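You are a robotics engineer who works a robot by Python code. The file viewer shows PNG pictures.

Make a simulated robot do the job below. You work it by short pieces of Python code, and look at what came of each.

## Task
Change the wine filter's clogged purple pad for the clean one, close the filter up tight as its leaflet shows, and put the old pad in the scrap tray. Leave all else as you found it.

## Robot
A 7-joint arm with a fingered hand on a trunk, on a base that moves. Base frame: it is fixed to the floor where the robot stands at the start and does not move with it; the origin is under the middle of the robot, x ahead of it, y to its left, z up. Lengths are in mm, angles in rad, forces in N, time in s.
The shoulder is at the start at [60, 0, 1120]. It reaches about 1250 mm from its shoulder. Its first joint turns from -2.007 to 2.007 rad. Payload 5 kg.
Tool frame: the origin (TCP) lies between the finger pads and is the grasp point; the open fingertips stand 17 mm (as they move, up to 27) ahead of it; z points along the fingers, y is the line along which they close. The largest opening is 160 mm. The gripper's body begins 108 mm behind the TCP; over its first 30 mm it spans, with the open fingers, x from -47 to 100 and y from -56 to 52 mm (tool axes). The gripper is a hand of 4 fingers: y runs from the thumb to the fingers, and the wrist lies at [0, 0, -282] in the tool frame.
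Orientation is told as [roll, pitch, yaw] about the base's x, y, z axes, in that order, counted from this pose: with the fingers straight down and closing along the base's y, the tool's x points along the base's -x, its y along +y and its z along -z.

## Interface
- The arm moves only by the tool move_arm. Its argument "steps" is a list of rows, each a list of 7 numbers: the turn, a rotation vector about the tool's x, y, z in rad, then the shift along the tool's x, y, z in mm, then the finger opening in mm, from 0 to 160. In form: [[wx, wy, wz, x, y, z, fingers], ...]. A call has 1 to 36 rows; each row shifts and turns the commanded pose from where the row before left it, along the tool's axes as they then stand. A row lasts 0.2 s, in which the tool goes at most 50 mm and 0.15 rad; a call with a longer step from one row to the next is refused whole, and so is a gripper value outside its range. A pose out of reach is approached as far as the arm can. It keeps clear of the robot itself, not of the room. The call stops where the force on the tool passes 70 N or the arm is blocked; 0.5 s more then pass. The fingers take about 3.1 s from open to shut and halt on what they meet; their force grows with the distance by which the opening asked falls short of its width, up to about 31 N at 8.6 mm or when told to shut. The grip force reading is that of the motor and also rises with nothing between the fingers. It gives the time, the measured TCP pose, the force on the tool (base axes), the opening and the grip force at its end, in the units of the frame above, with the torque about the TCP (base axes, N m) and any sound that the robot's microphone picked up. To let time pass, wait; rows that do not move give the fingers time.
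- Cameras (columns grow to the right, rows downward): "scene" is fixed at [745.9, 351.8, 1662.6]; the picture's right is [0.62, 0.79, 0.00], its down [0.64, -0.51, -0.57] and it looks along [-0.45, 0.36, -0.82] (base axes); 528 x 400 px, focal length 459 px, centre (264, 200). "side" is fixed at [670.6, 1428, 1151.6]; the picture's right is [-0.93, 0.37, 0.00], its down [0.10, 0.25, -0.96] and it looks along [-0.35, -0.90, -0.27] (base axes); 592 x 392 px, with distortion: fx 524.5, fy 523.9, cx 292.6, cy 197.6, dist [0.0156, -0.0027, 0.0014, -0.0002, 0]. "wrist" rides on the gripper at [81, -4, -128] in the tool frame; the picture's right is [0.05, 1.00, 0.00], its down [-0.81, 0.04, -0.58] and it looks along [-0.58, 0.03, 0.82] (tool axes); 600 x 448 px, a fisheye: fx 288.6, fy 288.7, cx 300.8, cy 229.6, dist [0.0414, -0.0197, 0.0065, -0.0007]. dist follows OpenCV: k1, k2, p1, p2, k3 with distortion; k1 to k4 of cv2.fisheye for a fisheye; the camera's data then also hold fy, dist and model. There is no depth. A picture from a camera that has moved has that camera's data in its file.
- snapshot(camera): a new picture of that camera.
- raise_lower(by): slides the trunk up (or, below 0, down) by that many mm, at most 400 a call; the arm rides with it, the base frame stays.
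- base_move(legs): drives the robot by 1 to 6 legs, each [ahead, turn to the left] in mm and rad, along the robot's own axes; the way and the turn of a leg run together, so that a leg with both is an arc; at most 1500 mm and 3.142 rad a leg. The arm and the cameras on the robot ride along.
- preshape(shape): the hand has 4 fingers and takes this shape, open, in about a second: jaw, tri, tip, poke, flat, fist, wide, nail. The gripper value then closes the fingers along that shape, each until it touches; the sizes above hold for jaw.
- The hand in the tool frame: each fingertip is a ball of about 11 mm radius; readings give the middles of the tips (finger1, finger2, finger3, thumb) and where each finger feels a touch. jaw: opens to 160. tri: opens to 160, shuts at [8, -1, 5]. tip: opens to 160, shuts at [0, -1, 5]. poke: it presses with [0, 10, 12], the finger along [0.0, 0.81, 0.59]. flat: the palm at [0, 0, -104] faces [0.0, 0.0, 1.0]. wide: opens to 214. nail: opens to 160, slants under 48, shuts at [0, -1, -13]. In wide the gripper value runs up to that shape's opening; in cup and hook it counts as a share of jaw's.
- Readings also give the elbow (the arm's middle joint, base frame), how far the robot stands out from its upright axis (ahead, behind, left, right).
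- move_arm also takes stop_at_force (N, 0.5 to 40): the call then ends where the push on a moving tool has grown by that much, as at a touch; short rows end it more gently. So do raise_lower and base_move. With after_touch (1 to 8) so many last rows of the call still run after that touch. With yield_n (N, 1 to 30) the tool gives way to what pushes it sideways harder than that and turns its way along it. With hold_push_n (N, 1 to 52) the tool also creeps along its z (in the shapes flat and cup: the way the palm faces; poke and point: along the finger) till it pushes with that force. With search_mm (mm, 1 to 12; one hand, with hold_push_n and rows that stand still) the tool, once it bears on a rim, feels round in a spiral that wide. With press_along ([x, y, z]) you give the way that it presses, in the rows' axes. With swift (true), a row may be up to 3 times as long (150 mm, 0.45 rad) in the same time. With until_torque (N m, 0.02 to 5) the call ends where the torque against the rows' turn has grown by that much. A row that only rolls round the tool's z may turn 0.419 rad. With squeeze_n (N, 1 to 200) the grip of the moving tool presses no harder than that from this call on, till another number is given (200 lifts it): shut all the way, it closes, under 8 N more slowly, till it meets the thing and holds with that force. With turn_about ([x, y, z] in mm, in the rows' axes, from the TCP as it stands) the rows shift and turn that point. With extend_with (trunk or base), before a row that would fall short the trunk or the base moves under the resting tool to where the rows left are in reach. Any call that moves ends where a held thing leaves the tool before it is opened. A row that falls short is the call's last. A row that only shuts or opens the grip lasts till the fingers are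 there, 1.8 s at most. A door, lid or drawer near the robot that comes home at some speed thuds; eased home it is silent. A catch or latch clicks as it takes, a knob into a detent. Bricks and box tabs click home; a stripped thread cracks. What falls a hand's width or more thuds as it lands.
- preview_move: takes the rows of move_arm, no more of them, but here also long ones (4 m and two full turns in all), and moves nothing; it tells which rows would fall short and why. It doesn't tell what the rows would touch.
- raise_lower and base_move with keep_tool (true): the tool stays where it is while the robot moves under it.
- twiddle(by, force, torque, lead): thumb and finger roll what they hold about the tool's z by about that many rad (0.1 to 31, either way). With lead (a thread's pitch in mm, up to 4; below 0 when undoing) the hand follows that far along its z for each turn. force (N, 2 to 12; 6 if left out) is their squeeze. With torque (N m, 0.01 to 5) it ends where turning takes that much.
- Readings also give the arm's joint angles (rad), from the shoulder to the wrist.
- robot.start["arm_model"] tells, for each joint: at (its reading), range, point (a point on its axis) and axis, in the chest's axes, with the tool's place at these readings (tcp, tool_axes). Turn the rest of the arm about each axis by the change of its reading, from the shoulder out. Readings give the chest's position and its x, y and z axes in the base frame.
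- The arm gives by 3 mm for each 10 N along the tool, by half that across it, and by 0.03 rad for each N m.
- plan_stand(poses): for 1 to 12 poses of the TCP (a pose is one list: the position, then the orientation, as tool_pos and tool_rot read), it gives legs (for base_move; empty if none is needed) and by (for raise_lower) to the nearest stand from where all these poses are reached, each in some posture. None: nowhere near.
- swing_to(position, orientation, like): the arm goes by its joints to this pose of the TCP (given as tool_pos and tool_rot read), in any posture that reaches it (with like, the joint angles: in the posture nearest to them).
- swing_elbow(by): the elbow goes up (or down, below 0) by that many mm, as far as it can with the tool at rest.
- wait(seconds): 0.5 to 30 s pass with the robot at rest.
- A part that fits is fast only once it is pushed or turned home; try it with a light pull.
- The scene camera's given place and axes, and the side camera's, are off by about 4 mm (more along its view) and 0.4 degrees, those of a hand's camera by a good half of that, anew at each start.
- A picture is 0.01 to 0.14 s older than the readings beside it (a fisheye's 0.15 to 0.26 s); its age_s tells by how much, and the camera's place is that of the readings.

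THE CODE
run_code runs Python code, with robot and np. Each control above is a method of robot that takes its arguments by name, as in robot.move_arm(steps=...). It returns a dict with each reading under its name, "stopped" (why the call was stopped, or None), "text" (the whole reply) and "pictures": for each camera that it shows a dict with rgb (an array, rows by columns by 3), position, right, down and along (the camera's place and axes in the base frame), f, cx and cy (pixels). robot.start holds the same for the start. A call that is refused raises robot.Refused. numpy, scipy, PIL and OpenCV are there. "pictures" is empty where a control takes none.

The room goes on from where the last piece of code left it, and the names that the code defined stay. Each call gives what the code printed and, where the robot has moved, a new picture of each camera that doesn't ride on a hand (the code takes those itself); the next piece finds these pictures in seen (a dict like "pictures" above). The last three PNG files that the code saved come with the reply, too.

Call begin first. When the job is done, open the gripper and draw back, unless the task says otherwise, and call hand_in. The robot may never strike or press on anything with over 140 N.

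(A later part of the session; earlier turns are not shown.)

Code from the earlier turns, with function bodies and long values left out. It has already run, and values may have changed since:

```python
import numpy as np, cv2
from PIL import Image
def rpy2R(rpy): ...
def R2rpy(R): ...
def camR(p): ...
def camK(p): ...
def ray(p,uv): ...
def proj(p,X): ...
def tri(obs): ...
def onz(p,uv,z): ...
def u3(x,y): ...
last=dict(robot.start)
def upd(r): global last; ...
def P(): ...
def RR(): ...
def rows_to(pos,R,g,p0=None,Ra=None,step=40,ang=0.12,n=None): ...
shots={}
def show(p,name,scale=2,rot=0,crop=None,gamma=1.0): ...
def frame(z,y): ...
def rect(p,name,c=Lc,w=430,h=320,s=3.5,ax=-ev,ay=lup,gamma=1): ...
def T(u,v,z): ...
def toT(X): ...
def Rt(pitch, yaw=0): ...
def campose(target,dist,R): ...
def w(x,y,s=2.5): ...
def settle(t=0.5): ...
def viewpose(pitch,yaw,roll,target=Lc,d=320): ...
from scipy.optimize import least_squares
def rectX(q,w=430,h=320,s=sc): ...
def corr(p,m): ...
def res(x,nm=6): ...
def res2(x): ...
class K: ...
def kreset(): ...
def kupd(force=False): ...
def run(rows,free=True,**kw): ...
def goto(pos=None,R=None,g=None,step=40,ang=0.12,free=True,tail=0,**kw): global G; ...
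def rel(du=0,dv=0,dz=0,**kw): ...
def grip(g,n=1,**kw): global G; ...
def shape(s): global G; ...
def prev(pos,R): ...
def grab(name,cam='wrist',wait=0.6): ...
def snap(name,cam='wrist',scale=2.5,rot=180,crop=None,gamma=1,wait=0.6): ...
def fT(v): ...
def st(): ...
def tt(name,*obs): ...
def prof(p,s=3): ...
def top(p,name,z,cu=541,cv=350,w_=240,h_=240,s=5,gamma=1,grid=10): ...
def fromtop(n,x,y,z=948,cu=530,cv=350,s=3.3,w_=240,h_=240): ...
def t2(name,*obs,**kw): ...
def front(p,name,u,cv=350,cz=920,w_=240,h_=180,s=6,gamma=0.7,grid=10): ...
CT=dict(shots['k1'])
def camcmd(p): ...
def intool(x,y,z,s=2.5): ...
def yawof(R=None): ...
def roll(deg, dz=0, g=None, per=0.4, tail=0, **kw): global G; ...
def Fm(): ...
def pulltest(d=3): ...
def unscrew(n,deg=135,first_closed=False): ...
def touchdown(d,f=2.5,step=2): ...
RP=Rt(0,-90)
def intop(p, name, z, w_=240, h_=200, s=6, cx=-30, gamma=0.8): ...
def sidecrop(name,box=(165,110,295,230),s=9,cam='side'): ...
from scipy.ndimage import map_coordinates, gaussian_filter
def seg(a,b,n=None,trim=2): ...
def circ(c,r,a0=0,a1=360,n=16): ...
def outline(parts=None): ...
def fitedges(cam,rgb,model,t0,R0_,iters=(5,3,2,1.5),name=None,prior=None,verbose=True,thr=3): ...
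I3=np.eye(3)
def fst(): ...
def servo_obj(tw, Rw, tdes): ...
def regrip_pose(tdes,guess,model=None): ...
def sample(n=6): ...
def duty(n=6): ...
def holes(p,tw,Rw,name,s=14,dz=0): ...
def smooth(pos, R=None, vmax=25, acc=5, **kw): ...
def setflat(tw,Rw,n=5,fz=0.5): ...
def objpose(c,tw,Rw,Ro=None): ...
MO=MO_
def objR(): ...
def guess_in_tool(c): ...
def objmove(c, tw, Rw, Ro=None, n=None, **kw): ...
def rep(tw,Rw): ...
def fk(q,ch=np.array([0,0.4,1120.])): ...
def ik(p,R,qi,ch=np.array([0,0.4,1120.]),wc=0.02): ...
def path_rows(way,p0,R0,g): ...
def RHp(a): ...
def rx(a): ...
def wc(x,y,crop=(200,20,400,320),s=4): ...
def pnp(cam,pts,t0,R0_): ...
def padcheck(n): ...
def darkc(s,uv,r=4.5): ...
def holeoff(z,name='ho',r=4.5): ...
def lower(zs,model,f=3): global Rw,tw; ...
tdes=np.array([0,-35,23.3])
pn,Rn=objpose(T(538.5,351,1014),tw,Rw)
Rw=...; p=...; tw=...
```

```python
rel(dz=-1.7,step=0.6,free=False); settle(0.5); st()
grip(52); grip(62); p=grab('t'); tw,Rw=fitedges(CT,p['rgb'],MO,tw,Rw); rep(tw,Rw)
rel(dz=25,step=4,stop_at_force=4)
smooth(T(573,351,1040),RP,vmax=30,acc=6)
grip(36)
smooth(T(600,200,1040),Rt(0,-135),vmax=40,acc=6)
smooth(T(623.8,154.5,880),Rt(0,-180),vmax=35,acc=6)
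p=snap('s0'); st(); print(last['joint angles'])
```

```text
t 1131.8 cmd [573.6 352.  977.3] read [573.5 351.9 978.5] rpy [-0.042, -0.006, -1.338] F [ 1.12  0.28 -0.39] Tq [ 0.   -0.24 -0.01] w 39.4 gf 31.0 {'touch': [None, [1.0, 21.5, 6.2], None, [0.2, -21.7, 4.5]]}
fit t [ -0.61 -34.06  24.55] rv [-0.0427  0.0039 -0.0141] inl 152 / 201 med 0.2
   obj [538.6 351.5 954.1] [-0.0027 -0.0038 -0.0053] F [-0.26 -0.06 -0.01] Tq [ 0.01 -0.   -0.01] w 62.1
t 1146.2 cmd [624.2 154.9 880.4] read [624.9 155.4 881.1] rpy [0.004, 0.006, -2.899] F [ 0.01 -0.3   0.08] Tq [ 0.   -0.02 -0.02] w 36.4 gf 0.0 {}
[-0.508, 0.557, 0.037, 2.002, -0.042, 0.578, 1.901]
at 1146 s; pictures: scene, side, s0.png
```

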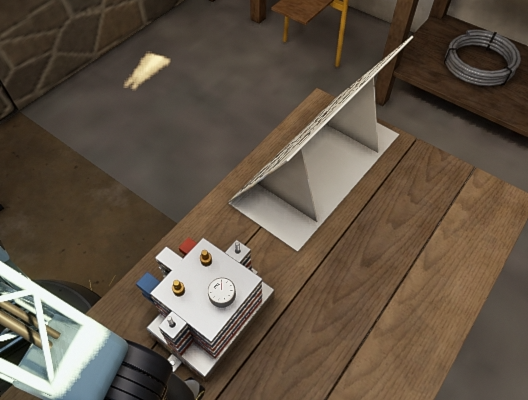

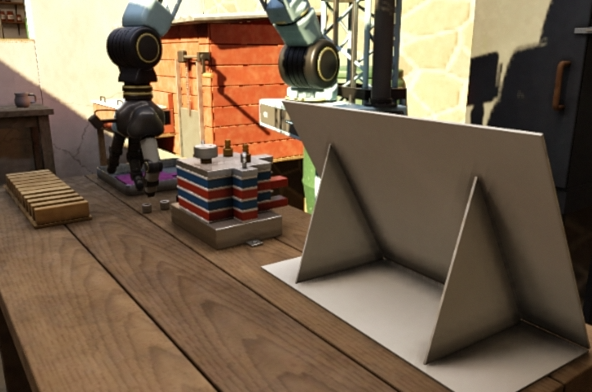

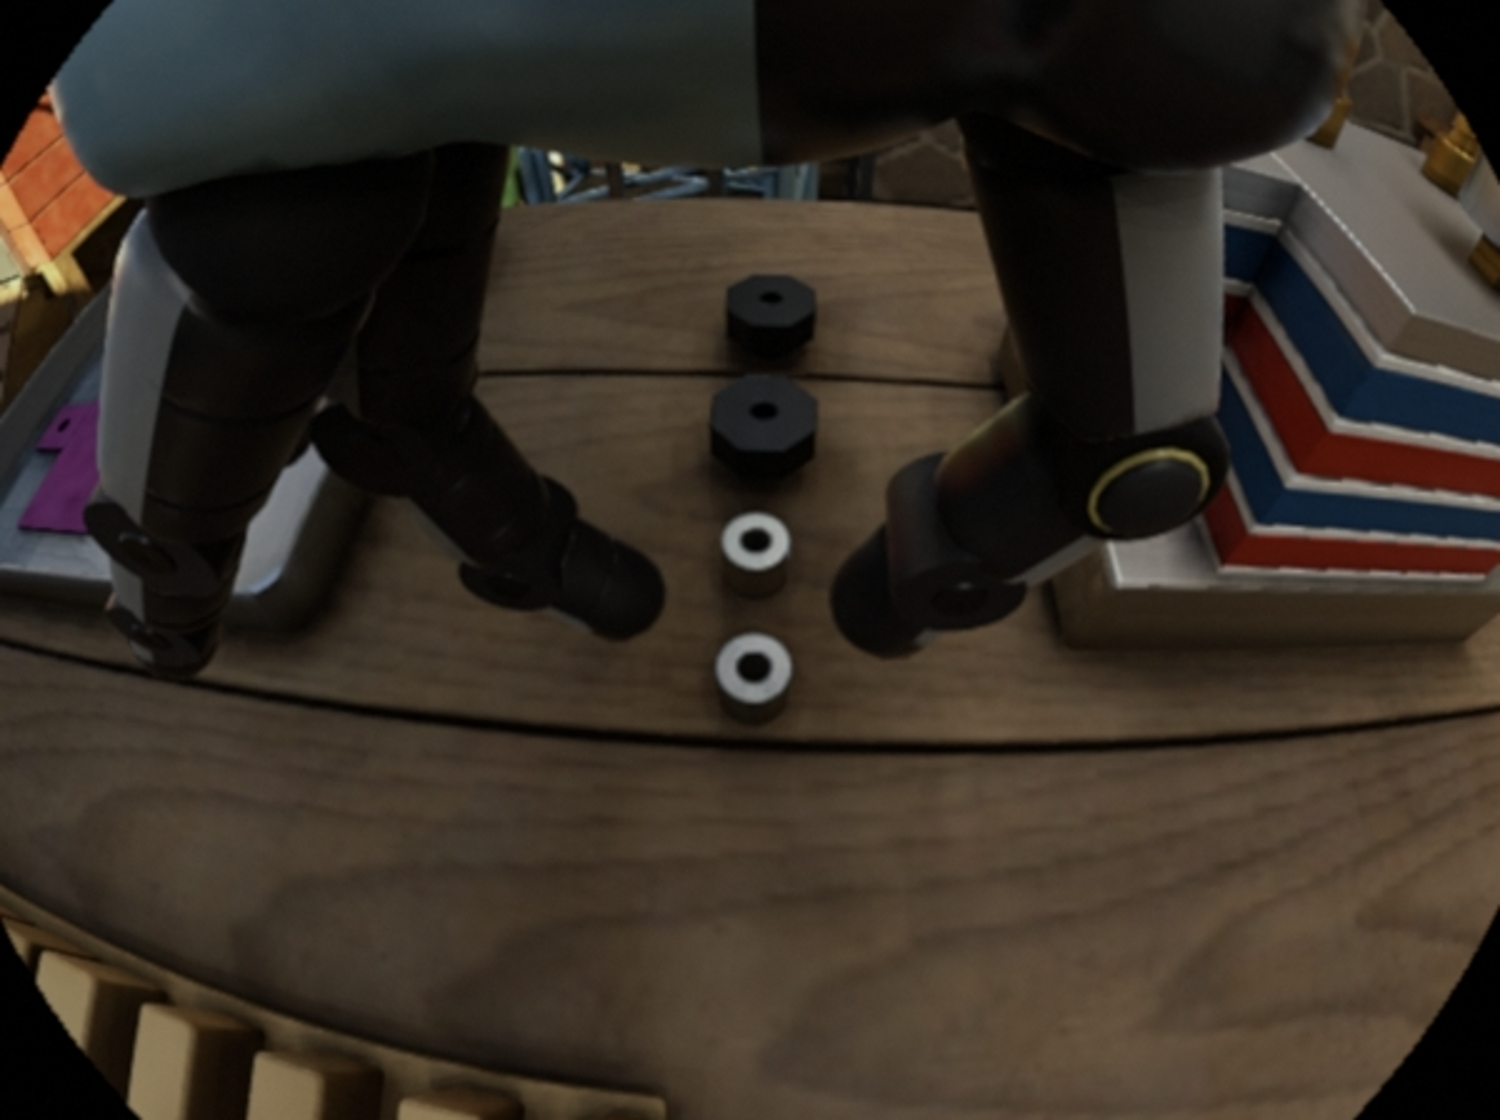

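```python
def fitcirc(p,c0,r,cam=None,rng=2.5,name=None,free_z=False,a=(0,360),R=I3,pol=0):
    cam=cam or CT
    g=gaussian_filter(np.sqrt(p['rgb'].astype(float).mean(2)/255)*255,0.5); c=np.array(c0,float); th=np.radians(np.linspace(a[0],a[1],48,endpoint=False)); D=np.c_[np.cos(th),np.sin(th),0*th]@R.T
    for it,rg in enumerate((rng,1.2,0.9)):
        ss=np.arange(-rg-.3,rg+.31,0.05); X=c+D[:,None,:]*(r+ss)[None,:,None]; uv=proj(cam,X.reshape(-1,3)); pr=map_coordinates(g,[uv[:,1],uv[:,0]],order=3).reshape(len(th),-1)
        gr=pr[:,12:]-pr[:,:-12]; gr=abs(gr) if pol==0 else gr*pol; j=gr.argmax(1); rr=r+ss[6:-6][j]; ok=(j>0)&(j<gr.shape[1]-1)&(gr.max(1)>2)
        Q=(c+D*rr[:,None])[ok]
        s=least_squares(lambda x:np.linalg.norm(Q-c-R@np.array([x[0],x[1],0]),axis=1)-x[2],[0,0,r],loss='cauchy',f_scale=0.2); c=c+R@np.array([s.x[0],s.x[1],0]); r=s.x[2]
    return c.round(2),round(float(r),2),int((abs(s.fun)<0.25).sum())
def toolview(p,z,name,c=(0,0),w_=60,s=16,marks=()):
    q=dict(CT); q['rgb']=p['rgb']; im=rect(q,None,c=np.array([c[0],c[1],z]),w=w_,h=w_,s=s,ax=np.array([-1.,0,0]),ay=np.array([0,1.,0]),gamma=0.6)
    cv2.drawMarker(im,(int((w_/2+c[0])*s),int((w_/2+c[1])*s)),(0,255,0),markerSize=12)
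    for (x,y),r in marks:
        for a in np.linspace(0,2*np.pi,24,endpoint=False): cv2.circle(im,(int((w_/2-(x+r*np.cos(a)-c[0]))*s),int((w_/2-(y+r*np.sin(a)-c[1]))*s)),2,(255,0,0),-1)
    if name: Image.fromarray(im).save(name+'.png')
    return im
c,r_,n=fitcirc(p,[0,-1,K.p[2]-838],10,rng=3,pol=-1); print(c,r_,n,toT(K.p+K.R@c))
tgt=K.p+K.R@c-K.R@np.array([0,-1,0]); tgt[2]=839.5
goto(tgt+T(0,0,12),step=10); goto(tgt,step=3,stop_at_force=3)
p=grab('t'); c,r_,n=fitcirc(p,[0,-1,K.p[2]-838],10,pol=-1); print(c,r_,n); st()
toolview(p,c[2],'tv',marks=[(c[:2],r_)])
```

```text
[-1.23 -1.33 42.41] 9.94 44 [623.  156.2 838. ]
[-0.35 -0.05  1.68] 9.85 48
t 1149.5 cmd [623.4 155.  839.7] read [624.4 154.5 840.2] rpy [0.004, 0.006, -2.899] F [ 0.03  0.18 -0.21] Tq [-0.01  0.02 -0.01] w 36.4 gf 0.1 {}
at 1150 s; pictures: scene, side, tv.png
```

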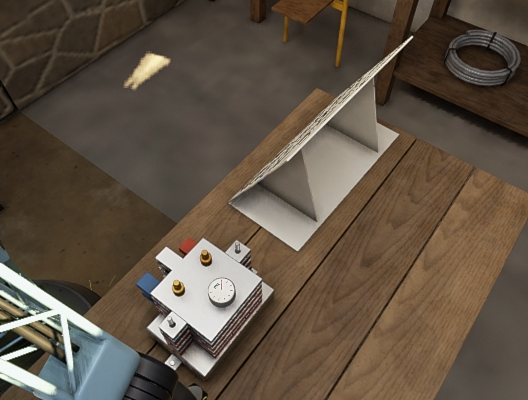

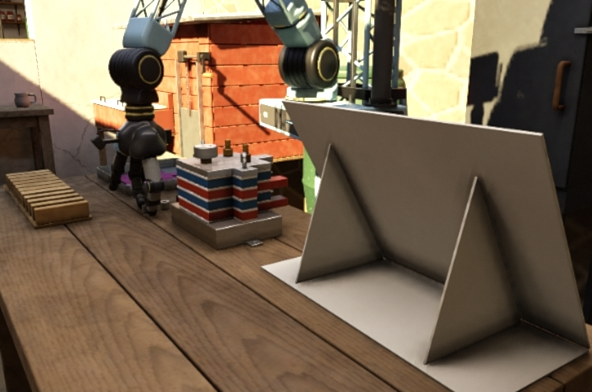

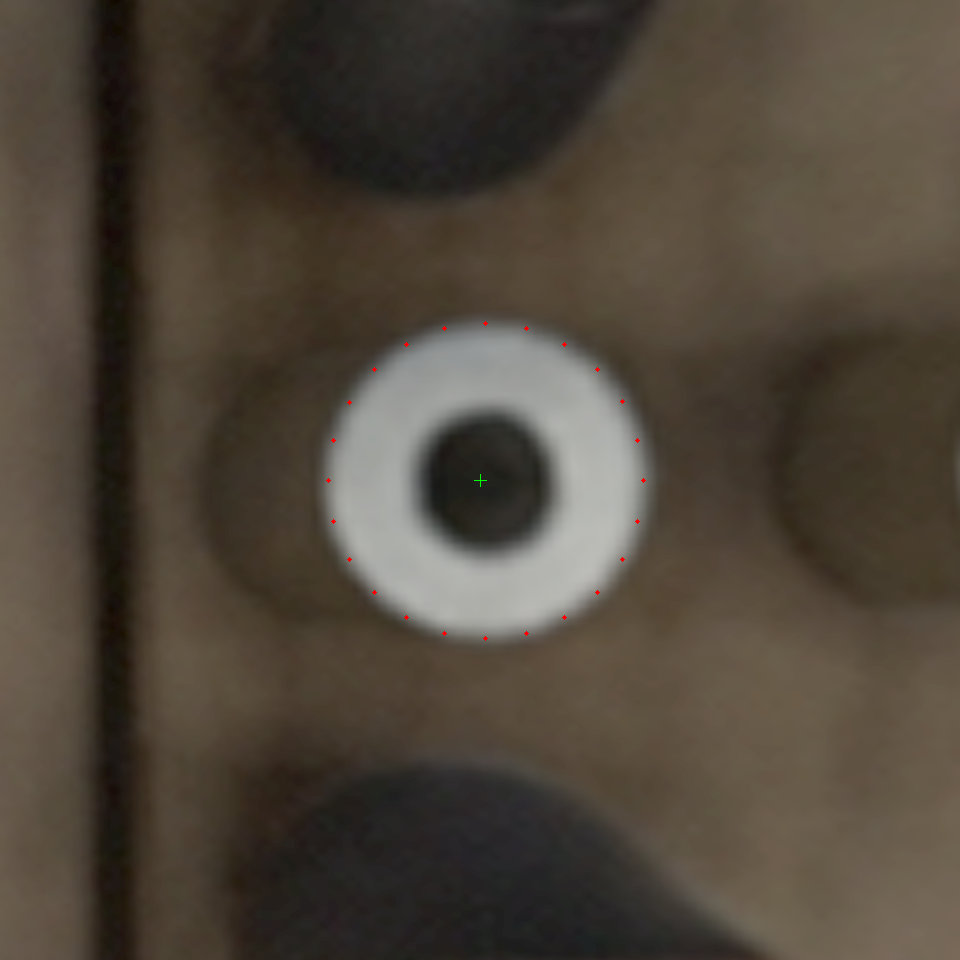

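```python
goto(K.p+K.R@np.array([-0.2,0.6,0]))
grip(24); grip(13); settle(0.5); fst()
p=grab('t',wait=0); c,r_,n=fitcirc(p,[0,-1,1.7],10,pol=-1); print(c,r_,n)
rel(dz=15,step=4,stop_at_force=4)
p=grab('t'); c,r_,n=fitcirc(p,[0,-1,1.7],10,pol=-1); print(c,r_,n); im0=toolview(p,1.7,None,marks=[(c[:2],r_)],s=11)
smooth(T(623,155,1040),vmax=30,acc=5)
smooth(T(560,400,1040),RP,vmax=35,acc=5)
smooth(T(539,431.5,1020),RP,vmax=15,acc=5)
p=snap('s1'); c,r_,n=fitcirc(p,[0,-1,1.7],10,pol=-1); print(c,r_,n); im1=toolview(p,1.7,None,marks=[(c[:2],r_)],s=11); st()
Image.fromarray(np.hstack([im0,im1])).save('tv.png')
```

```text
cmd 13 w 15.1 gf 7.8 F [-0.3   0.03  0.12] tips [[101.5, 2.0], [16.6, 6.0], [99.2, 1.7], [-18.8, 3.6]] touch [None, [9.2, 5.8], None, [-9.3, 4.6]]
[-0.63  0.16  1.7 ] 9.97 32
[-0.6   0.12  1.7 ] 9.94 31
[0.69 0.21 1.7 ] 8.84 15
t 1166.4 cmd [ 538.8  431.7 1020.1] read [ 538.3  432.1 1020.7] rpy [0.001, 0.0, -1.323] F [0.21 0.18 0.12] Tq [-0.04  0.04 -0.02] w 15.0 gf 7.1 {'touch': [None, [0.0, 9.1, 6.7], None, [-0.1, -8.7, 3.9]]}
at 1166 s; pictures: scene, side, s1.png, tv.png
```

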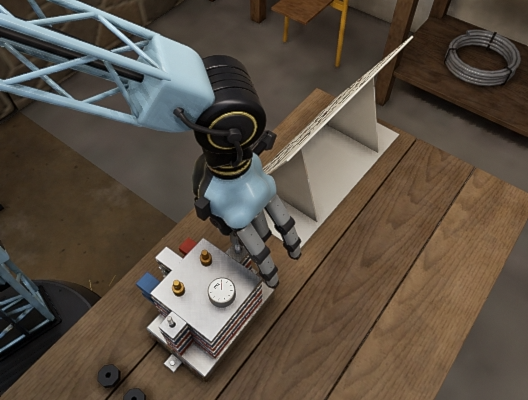

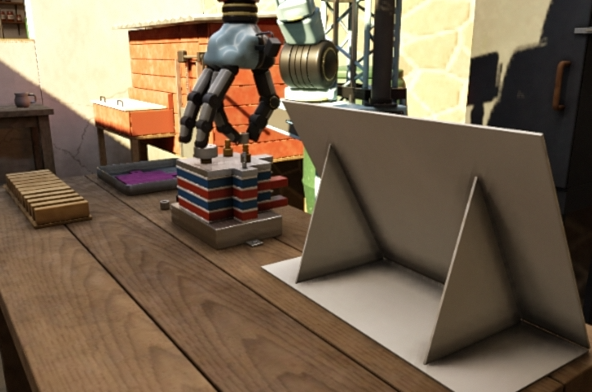

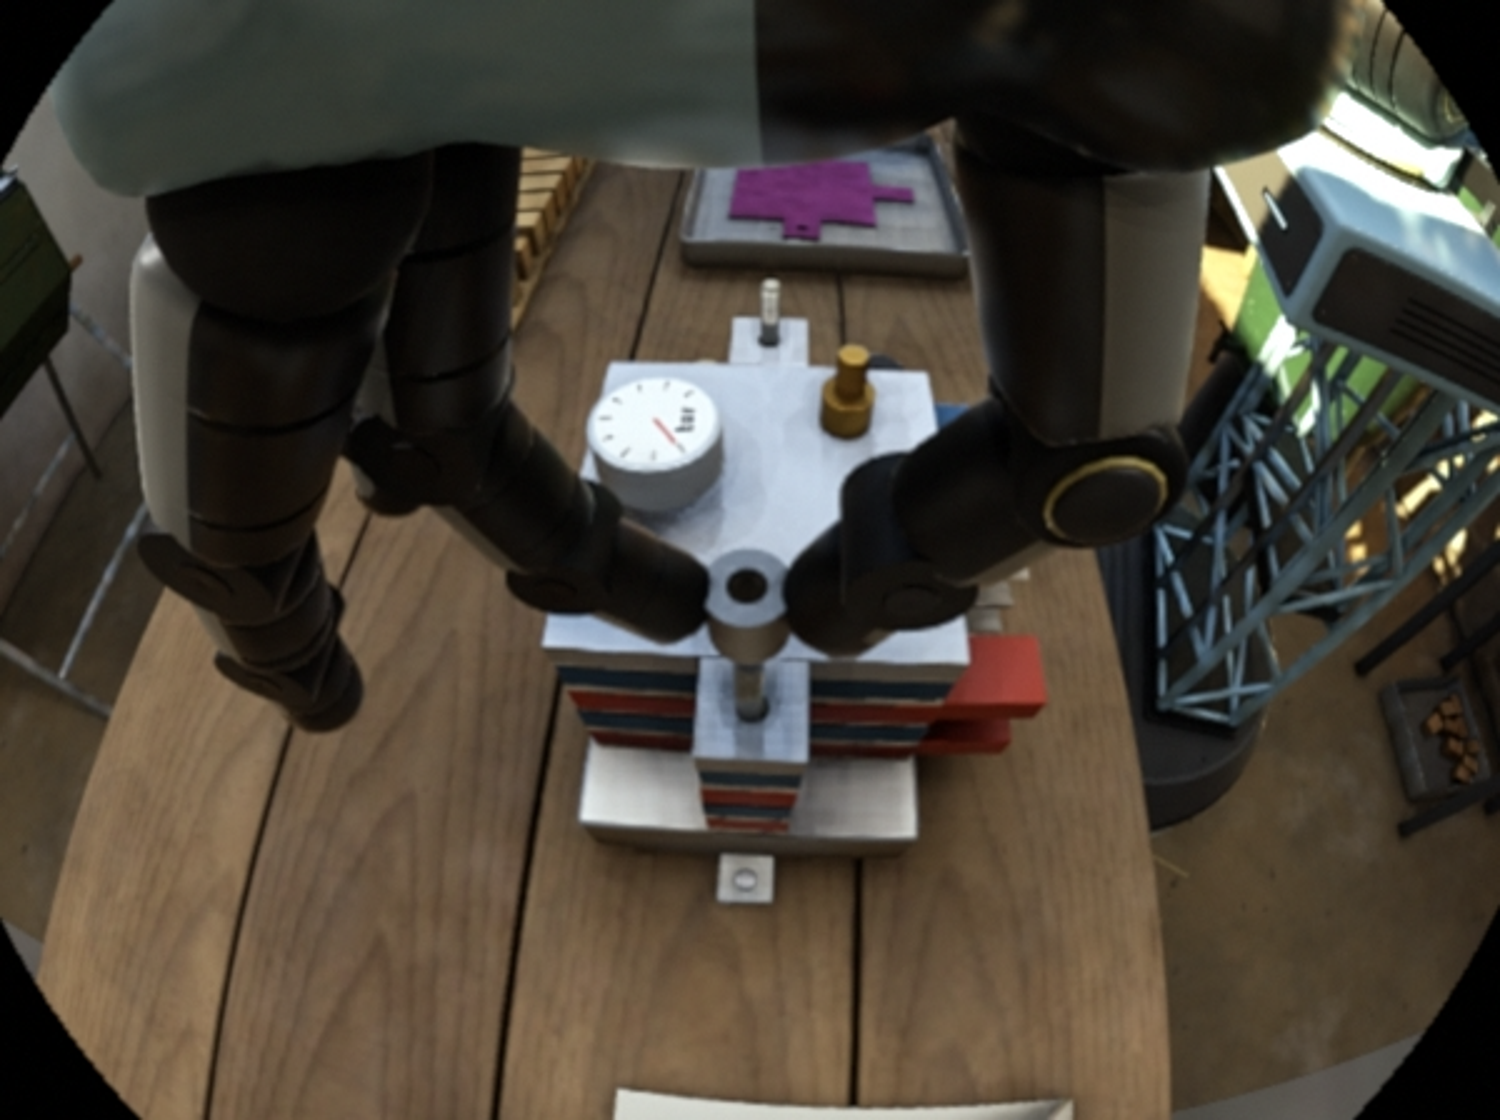

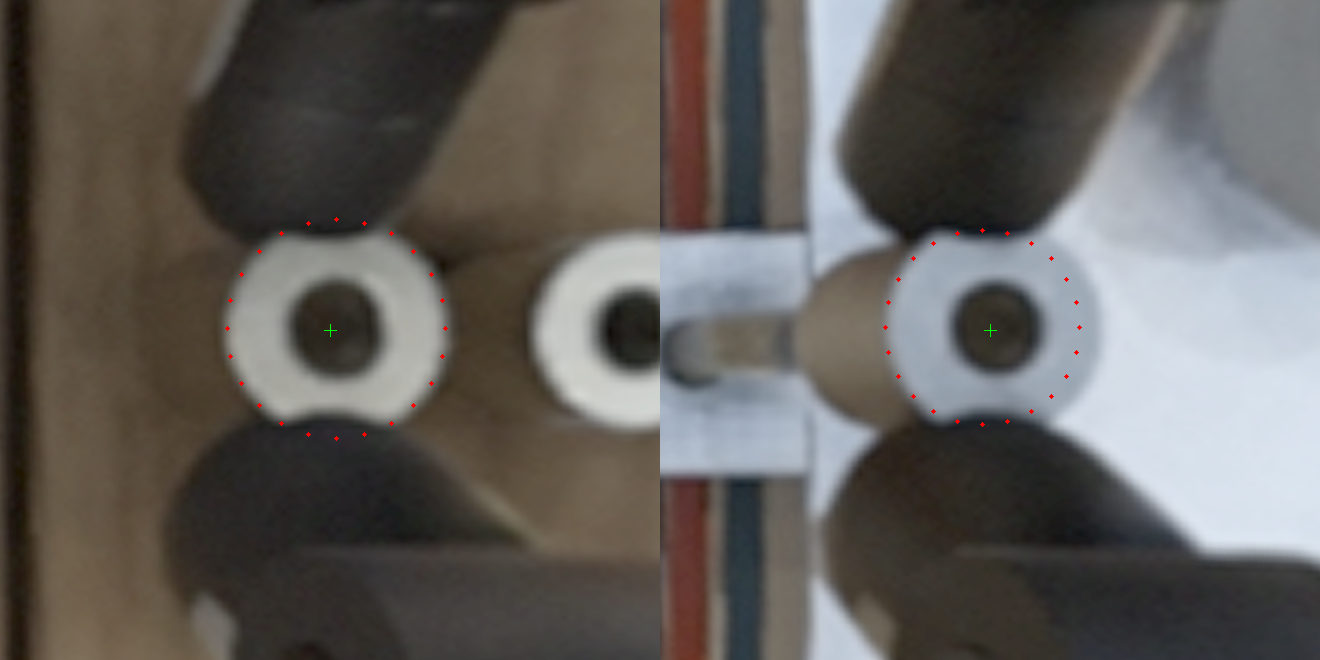

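```python
goto(T(538.6,416.5,1006),step=6,stop_at_force=3)
p=grab('t'); g=guess_in_tool(T(538.5,431.7,983)); c,r_,n=fitcirc(p,g,3.1,rng=1.5); print(g,c,r_,n,toT(K.p+K.R@c))
im0=toolview(p,c[2],None,marks=[(c[:2],r_)],s=14,w_=50,c=(5,0)); 
cs,rs,n=fitcirc(p,[-0.6,0.1,1.7],4.5,rng=1,pol=1); print(cs,rs,n)
cb,rb,n=fitcirc(p,[-0.8,0.1,19.7],10,rng=1.5,a=(-60,60)); print(cb,rb,n)
im1=toolview(p,19.7,None,marks=[((-0.6,0.1),10)],s=14,w_=50,c=(5,0))
Image.fromarray(np.hstack([im0,im1])).save('tv.png')
```

```text
[15.08219604 -0.21088054 22.87354328] [15.48 -0.07 22.87] 2.96 43 [538.6 432.1 983. ]
[-0.55  0.17  1.7 ] 4.14 48
[-0.53 -0.13 19.7 ] 9.41 48
at 1168 s; pictures: scene, side, tv.png
```

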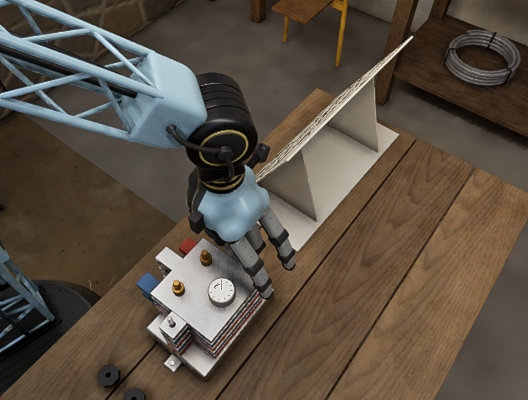

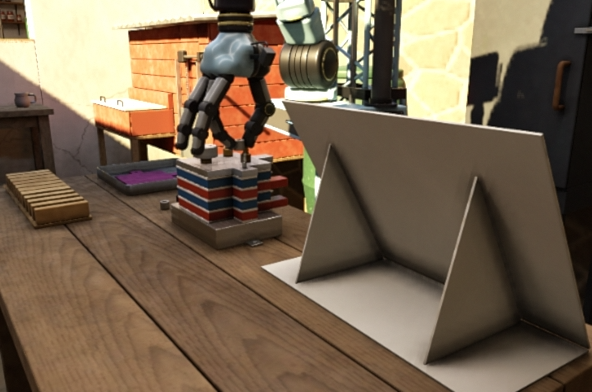

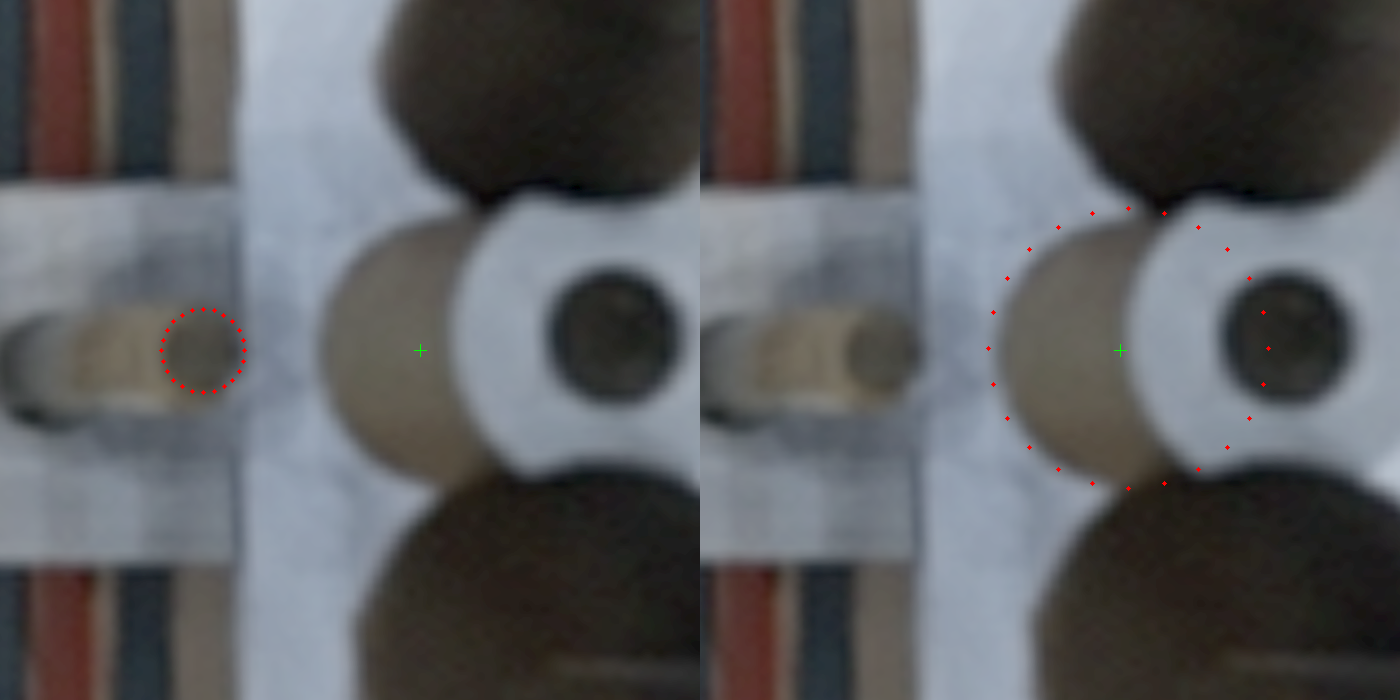

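```python
goto(K.p+K.R@np.array([16.1,-0.05,0]),step=5,tail=2)
spL_xy=toT(K.p)
r=rel(dz=-10,step=1,stop_at_force=2); settle(0.5); st()
if not r['stopped']:
    r=rel(dz=-17,step=2,stop_at_force=2.5); settle(0.5); st()
p=grab('t',wait=0); toolview(p,1.7,'tv',s=14)
```

```text
t 1172.3 cmd [538.5 432.5 995.8] read [538.6 431.6 995.3] rpy [-0.001, 0.0, -1.323] F [-0.05  0.73 -0.13] Tq [0.03 0.   0.01] w 15.0 gf 6.9 {'touch': [None, [-0.2, 8.9, 5.9], None, [-0.4, -9.1, 3.9]]}
STOP stopped in row 8: the force on the tool changed by as much as was asked; the commanded pose now lies on the row's line, as far along as the tool got
t 1175.0 cmd [539.2 433.1 985. ] read [539.2 432.8 984.8] rpy [0.001, 0.001, -1.323] F [ 0.07  0.93 -0.28] Tq [ 0.07 -0.03  0.  ] w 15.0 gf 7.6 {'touch': [None, [0.0, 9.1, 4.7], None, [-0.2, -8.8, 3.4]]}
at 1175 s; pictures: scene, side, tv.png
```

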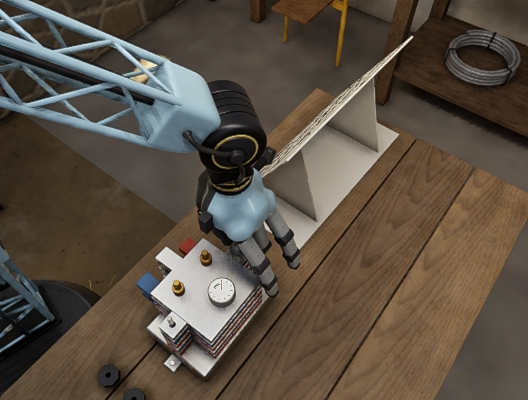

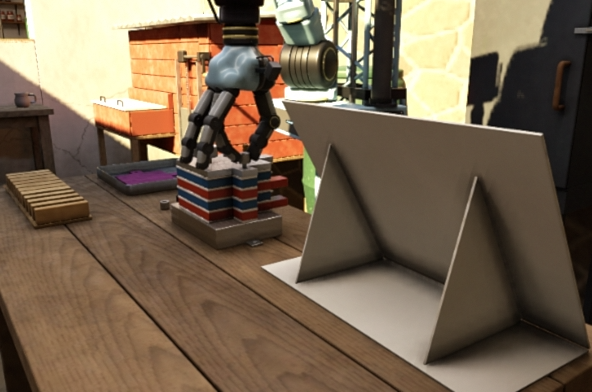

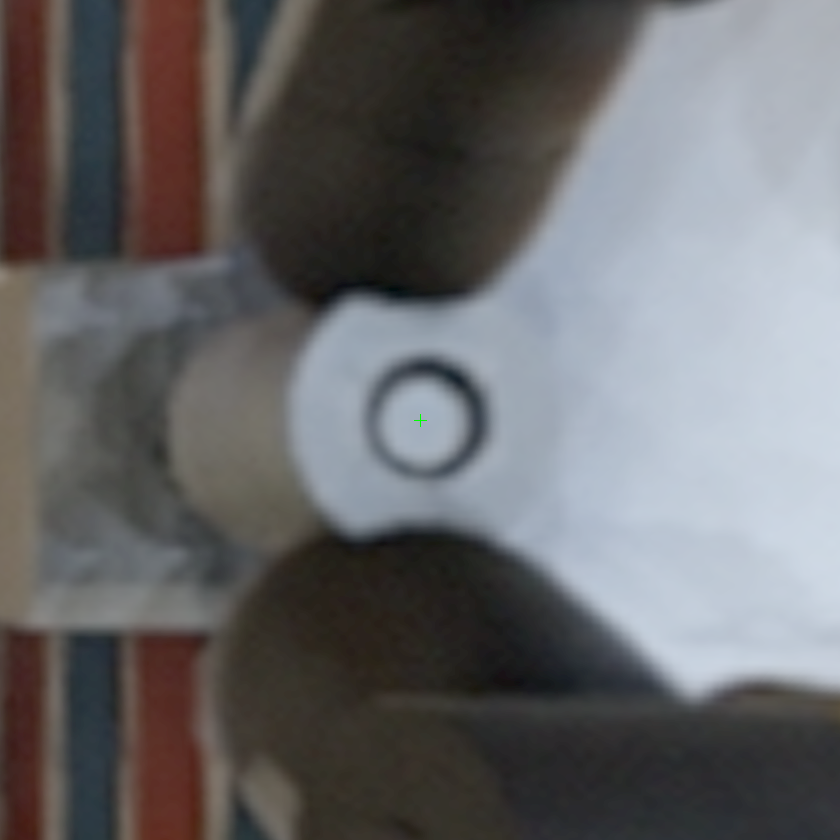

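```python
K.p=T(538.7,433.0,985)
r=rel(dv=0.3,dz=-13,step=1,stop_at_force=4); settle(0.5); st()
if K.p[2]<977.5:
    grip(24); grip(34); p=grab('t'); toolview(p,K.p[2]-973,'tv',s=14)
    rel(dz=30,step=5,stop_at_force=4)
    smooth(T(539,432,1040),vmax=20,acc=6)
    smooth(T(575,220,1040),Rt(0,-135),vmax=40,acc=6)
    smooth(T(582.5,153.5,862),Rt(0,-180),vmax=35,acc=6)
    p=snap('s2'); c,r_,n=fitcirc(p,[0,-1,K.p[2]-838],10,rng=3,pol=-1); print(c,r_,n,toT(K.p+K.R@c))
```

```text
STOP stopped in row 14: the force on the tool changed by as much as was asked; the commanded pose now lies on the row's line, as far along as the tool got
t 1178.8 cmd [538.6 432.7 974. ] read [538.6 432.7 973.9] rpy [0.001, 0.001, -1.323] F [0.01 0.57 2.01] Tq [-0.    0.03  0.  ] w 15.6 gf 8.2 {'touch': [None, [-0.6, 9.1, 6.0], None, [0.6, -9.8, 4.0]]}
[ 1.6  -1.57 24.53] 9.86 44 [583.3 154.8 838. ]
at 1192 s; pictures: scene, side, tv.png, s2.png
```

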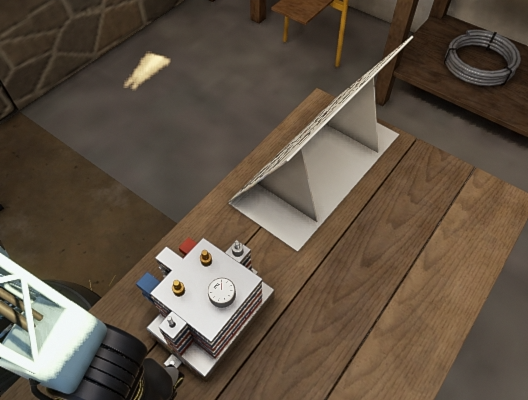

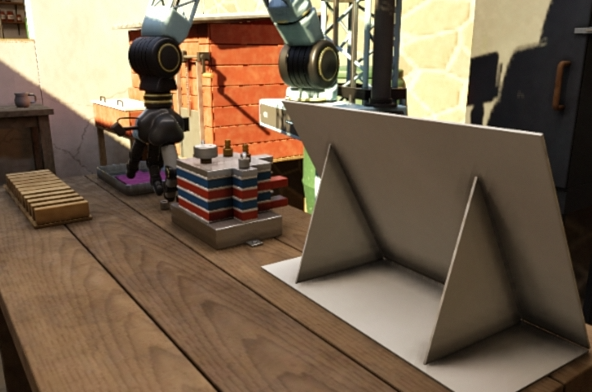

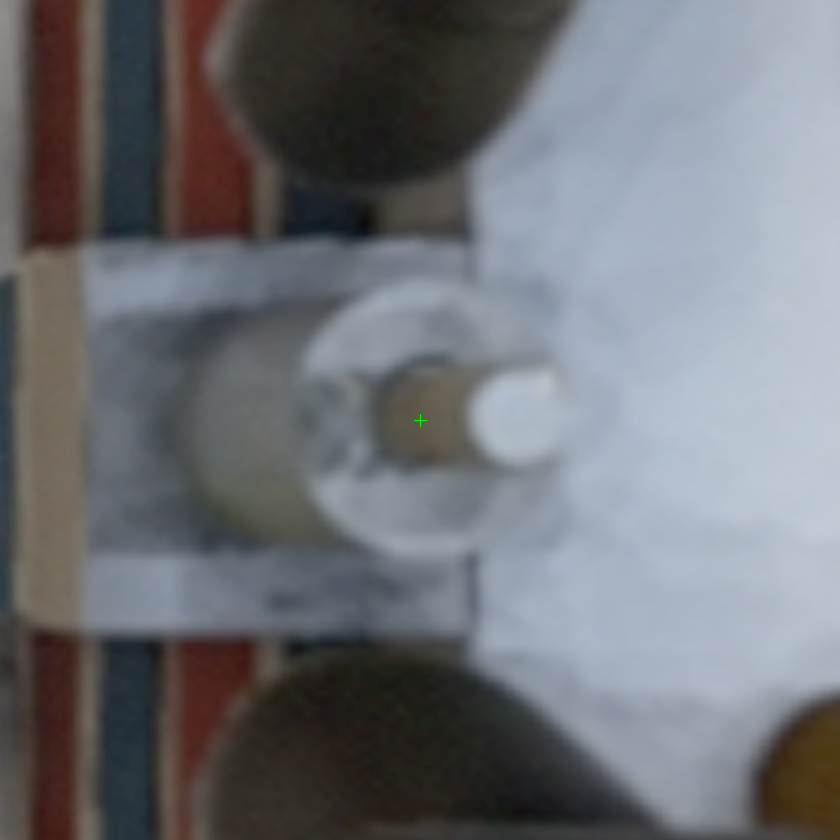

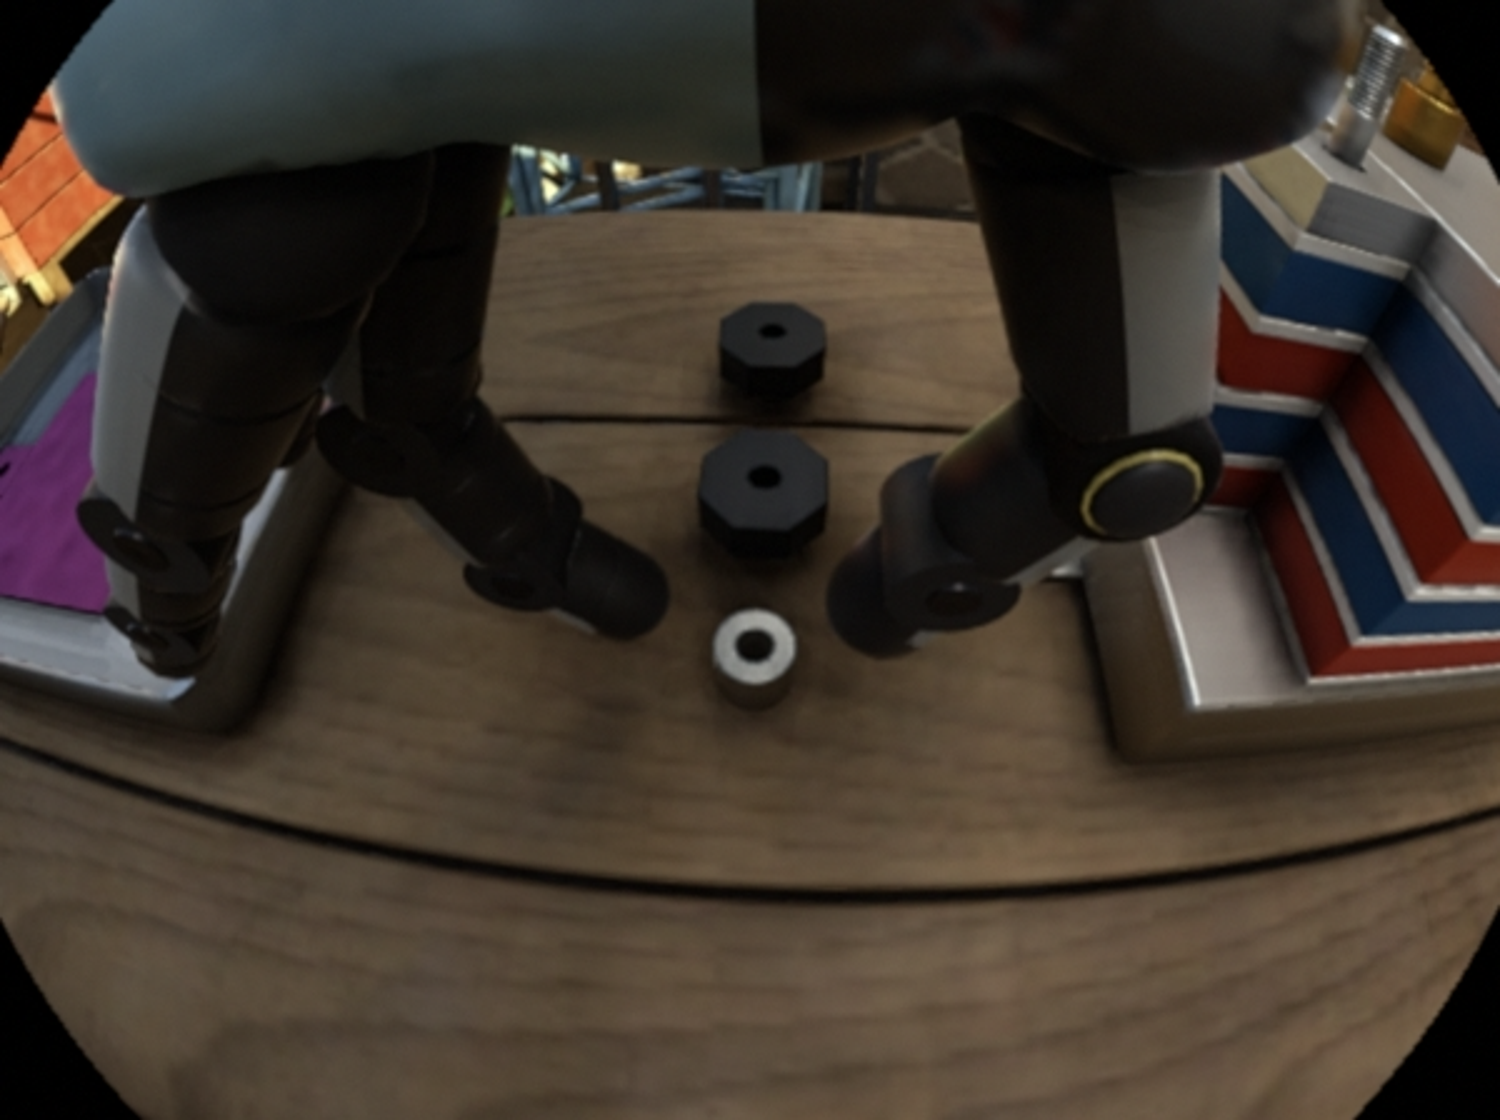

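```python
tgt=K.p+K.R@c-K.R@np.array([-0.4,-0.6,0]); tgt[2]=839.7
goto(tgt+T(0,0,10),step=10); goto(tgt,step=3,stop_at_force=3)
p=grab('t'); c,r_,n=fitcirc(p,[0,-0.5,K.p[2]-838],10,pol=-1); print(c,r_,n); st()
goto(K.p+K.R@np.array([c[0]+0.4,c[1]+0.4,0]))
grip(24); grip(13); settle(0.5); fst()
rel(dz=15,step=4,stop_at_force=4)
p=grab('t'); cs,rs,n=fitcirc(p,[-0.6,0.1,1.7],4.3,rng=1.2,pol=1); print(cs,rs,n)
smooth(T(583,155,1030),vmax=30,acc=5)
smooth(T(539,254,1030),RP,vmax=35,acc=5)
goto(T(539,254,1006),step=6,stop_at_force=3)
p=grab('t'); g=guess_in_tool(T(539,269.5,983)); c,r_,n=fitcirc(p,g,3.1,rng=1.5); print(g,c,r_,n,toT(K.p+K.R@c))
im0=toolview(p,c[2],None,marks=[(c[:2],r_)],s=14,w_=50,c=(5,0)); 
cs,rs,n=fitcirc(p,[-0.6,0.1,1.7],4.3,rng=1,pol=1); print(cs,rs,n)
cb,rb,n=fitcirc(p,[-0.8,0.1,19.7],9.6,rng=1.5,a=(-60,60)); print(cb,rb,n)
im1=toolview(p,19.7,None,marks=[(cs[:2],10)],s=14,w_=50,c=(5,0))
Image.fromarray(np.hstack([im0,im1])).save('tv.png')
```

```text
[-0.64 -0.29  2.04] 9.89 48
t 1194.6 cmd [583.6 154.4 840. ] read [583.6 155.  840.8] rpy [0.005, -0.001, -2.901] F [0.01 0.16 0.1 ] Tq [0.02 0.01 0.  ] w 32.9 gf 0.0 {}
cmd 13 w 15.6 gf 10.5 F [ 0.01 -0.08 -0.06] tips [[103.5, 1.0], [17.2, 6.7], [102.1, 1.9], [-18.6, 4.6]] touch [None, [9.3, 5.7], None, [-9.3, 3.6]]
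[-0.51  0.23  1.7 ] 4.34 40
[15.41848875  0.03276871 23.26868777] [14.13 -0.53 23.27] 3.05 41 [538.4 268.2 983. ]
[-0.54  0.55  1.7 ] 4.06 48
[-0.71 -0.07 19.7 ] 9.75 43
at 1211 s; pictures: scene, side, tv.png
```

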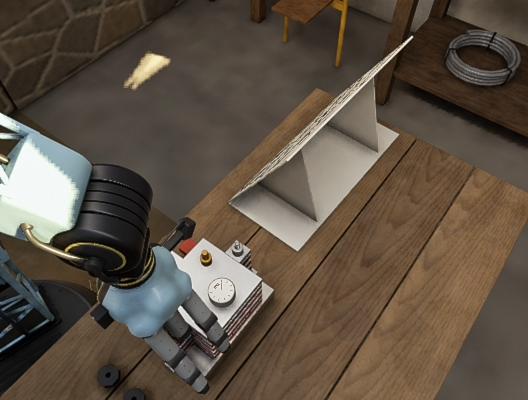

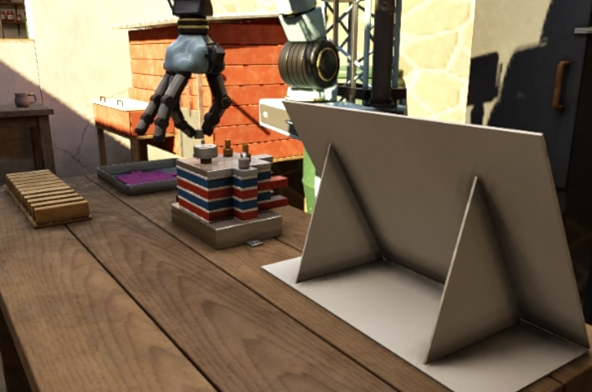

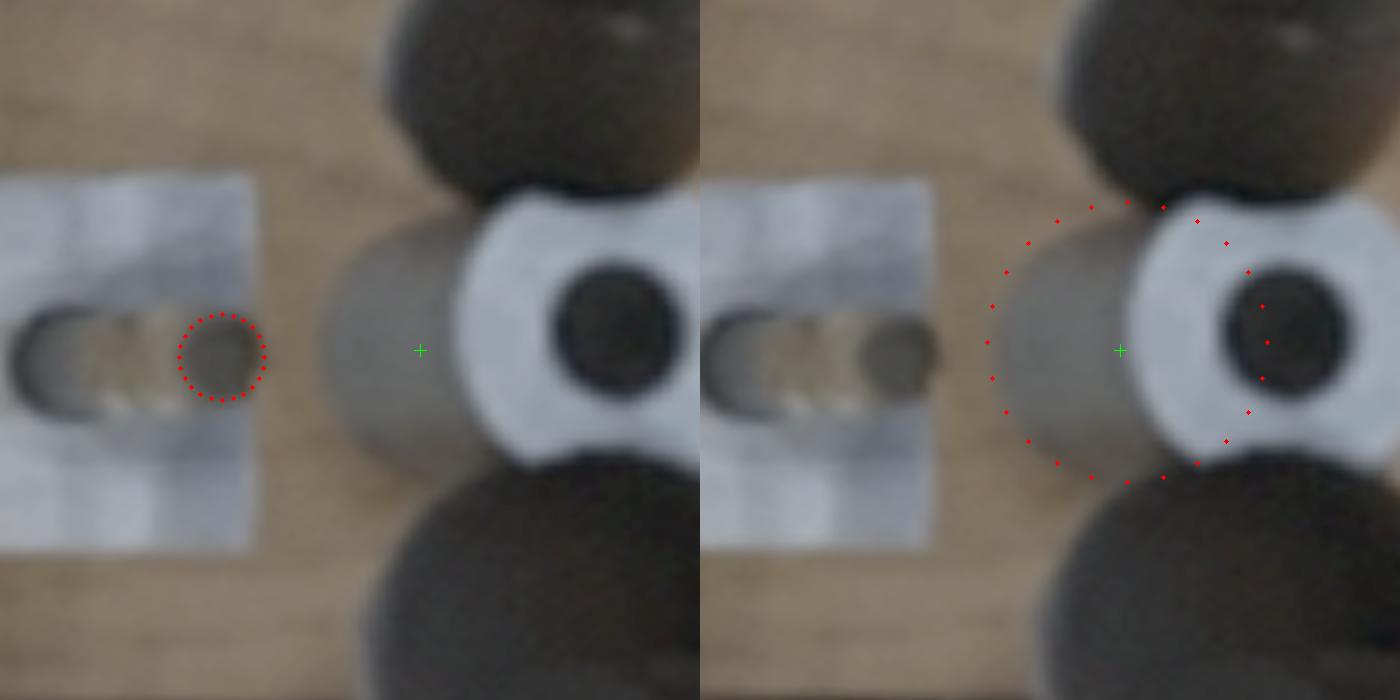

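```python
goto(K.p+K.R@np.array([15.1,-0.7,0]),step=5,tail=2)
spR_xy=toT(K.p); print(spR_xy)
r=rel(dz=-10,step=1,stop_at_force=2); settle(0.5); st()
if not r['stopped']:
    r=rel(dz=-12,step=1.5,stop_at_force=3); settle(0.5); st()
p=grab('t',wait=0); toolview(p,1.7,'tv',s=14)
```

```text
[ 538.4  268.9 1006. ]
t 1214.8 cmd [538.2 268.7 996. ] read [537.1 268.3 996. ] rpy [-0.003, 0.002, -1.328] F [ 0.15  0.45 -0.5 ] Tq [0.   0.01 0.01] w 15.5 gf 9.6 {'touch': [None, [-0.7, 10.2, 5.7], None, [0.4, -8.9, 4.7]]}
t 1217.4 cmd [538.3 268.9 984.1] read [538.6 269.4 984.4] rpy [-0.003, 0.002, -1.328] F [-0.21  0.63 -0.45] Tq [-0.02  0.    0.02] w 15.5 gf 9.4 {'touch': [None, [0.0, 10.0, 6.9], None, [0.1, -9.2, 3.7]]}
at 1217 s; pictures: scene, side, tv.png
```

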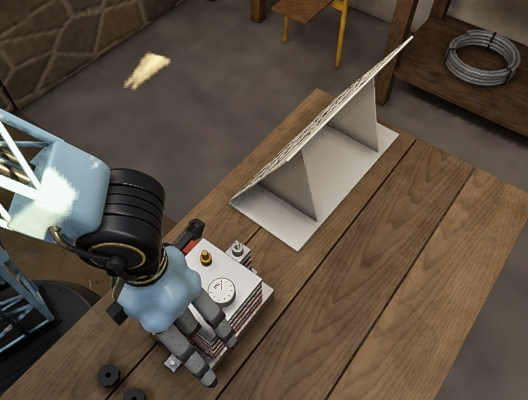

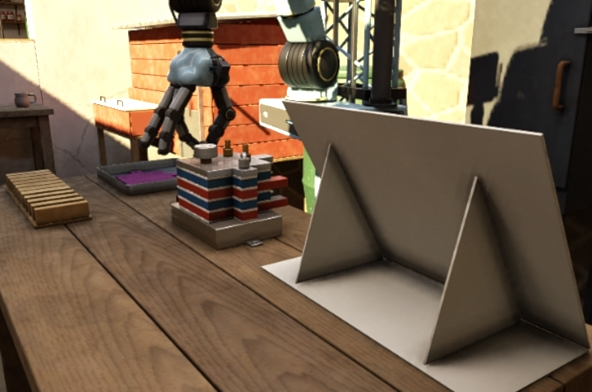

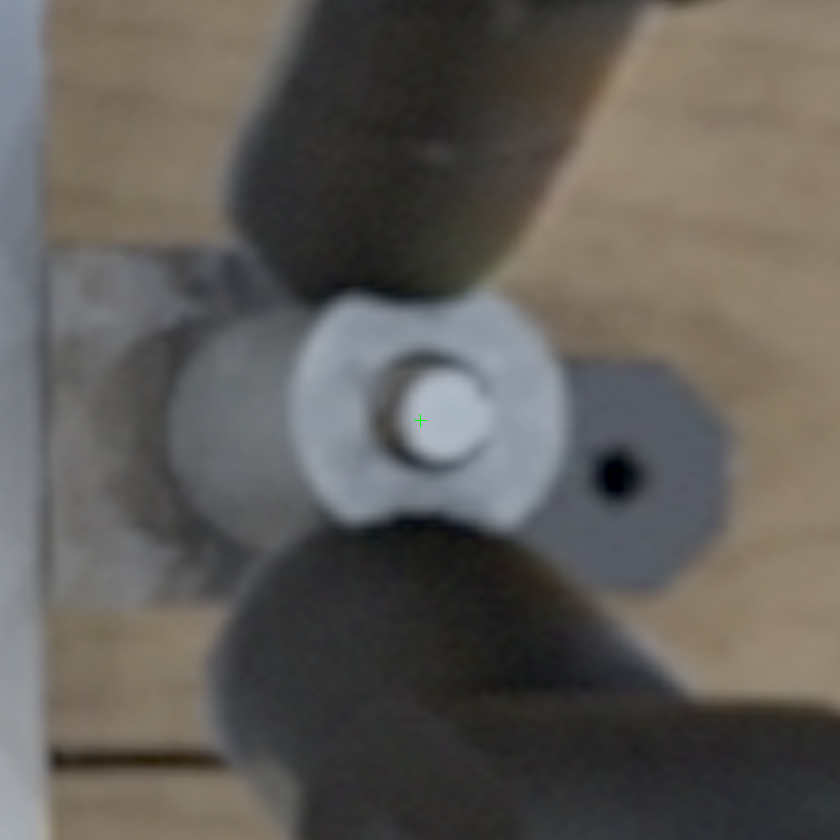

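```python
r=rel(dv=0.3,dz=-12,step=1,stop_at_force=4); settle(0.5); st()
if K.p[2]<977.5:
    grip(24); grip(34); p=grab('t'); toolview(p,K.p[2]-973,'tv',s=14)
    rel(dz=30,step=5,stop_at_force=4)
    smooth(T(539,262,1030),vmax=20,acc=6); grip(48)
    smooth(T(535,153.5,1010),Rt(0,-180),vmax=35,acc=6)
    smooth(T(535,153.5,866),vmax=35,acc=6)
    p=snap('k0',gamma=0.6); c,r_,n=fitcirc(p,[0,-1,K.p[2]-844],4.2,rng=2.5,pol=1); print(c,r_,n,toT(K.p+K.R@c)); toolview(p,c[2],'tv2',marks=[(c[:2],r_),(c[:2],17)],s=14)
```

```text
STOP stopped in row 13: the force on the tool changed by as much as was asked; the commanded pose now lies on the row's line, as far along as the tool got
t 1221.2 cmd [538.7 269.2 975.2] read [538.7 269.3 975.2] rpy [-0.001, 0.002, -1.328] F [-0.52 -0.24  2.09] Tq [ 0.   -0.04 -0.01] w 15.6 gf 9.9 {'touch': [None, [-0.2, 8.6, 5.2], None, [-0.1, -8.1, 4.0]]}
[ 0.15 -1.13 21.81] 4.28 41 [535.  154.5 844. ]
at 1237 s; pictures: scene, side, tv.png, k0.png, tv2.png
```

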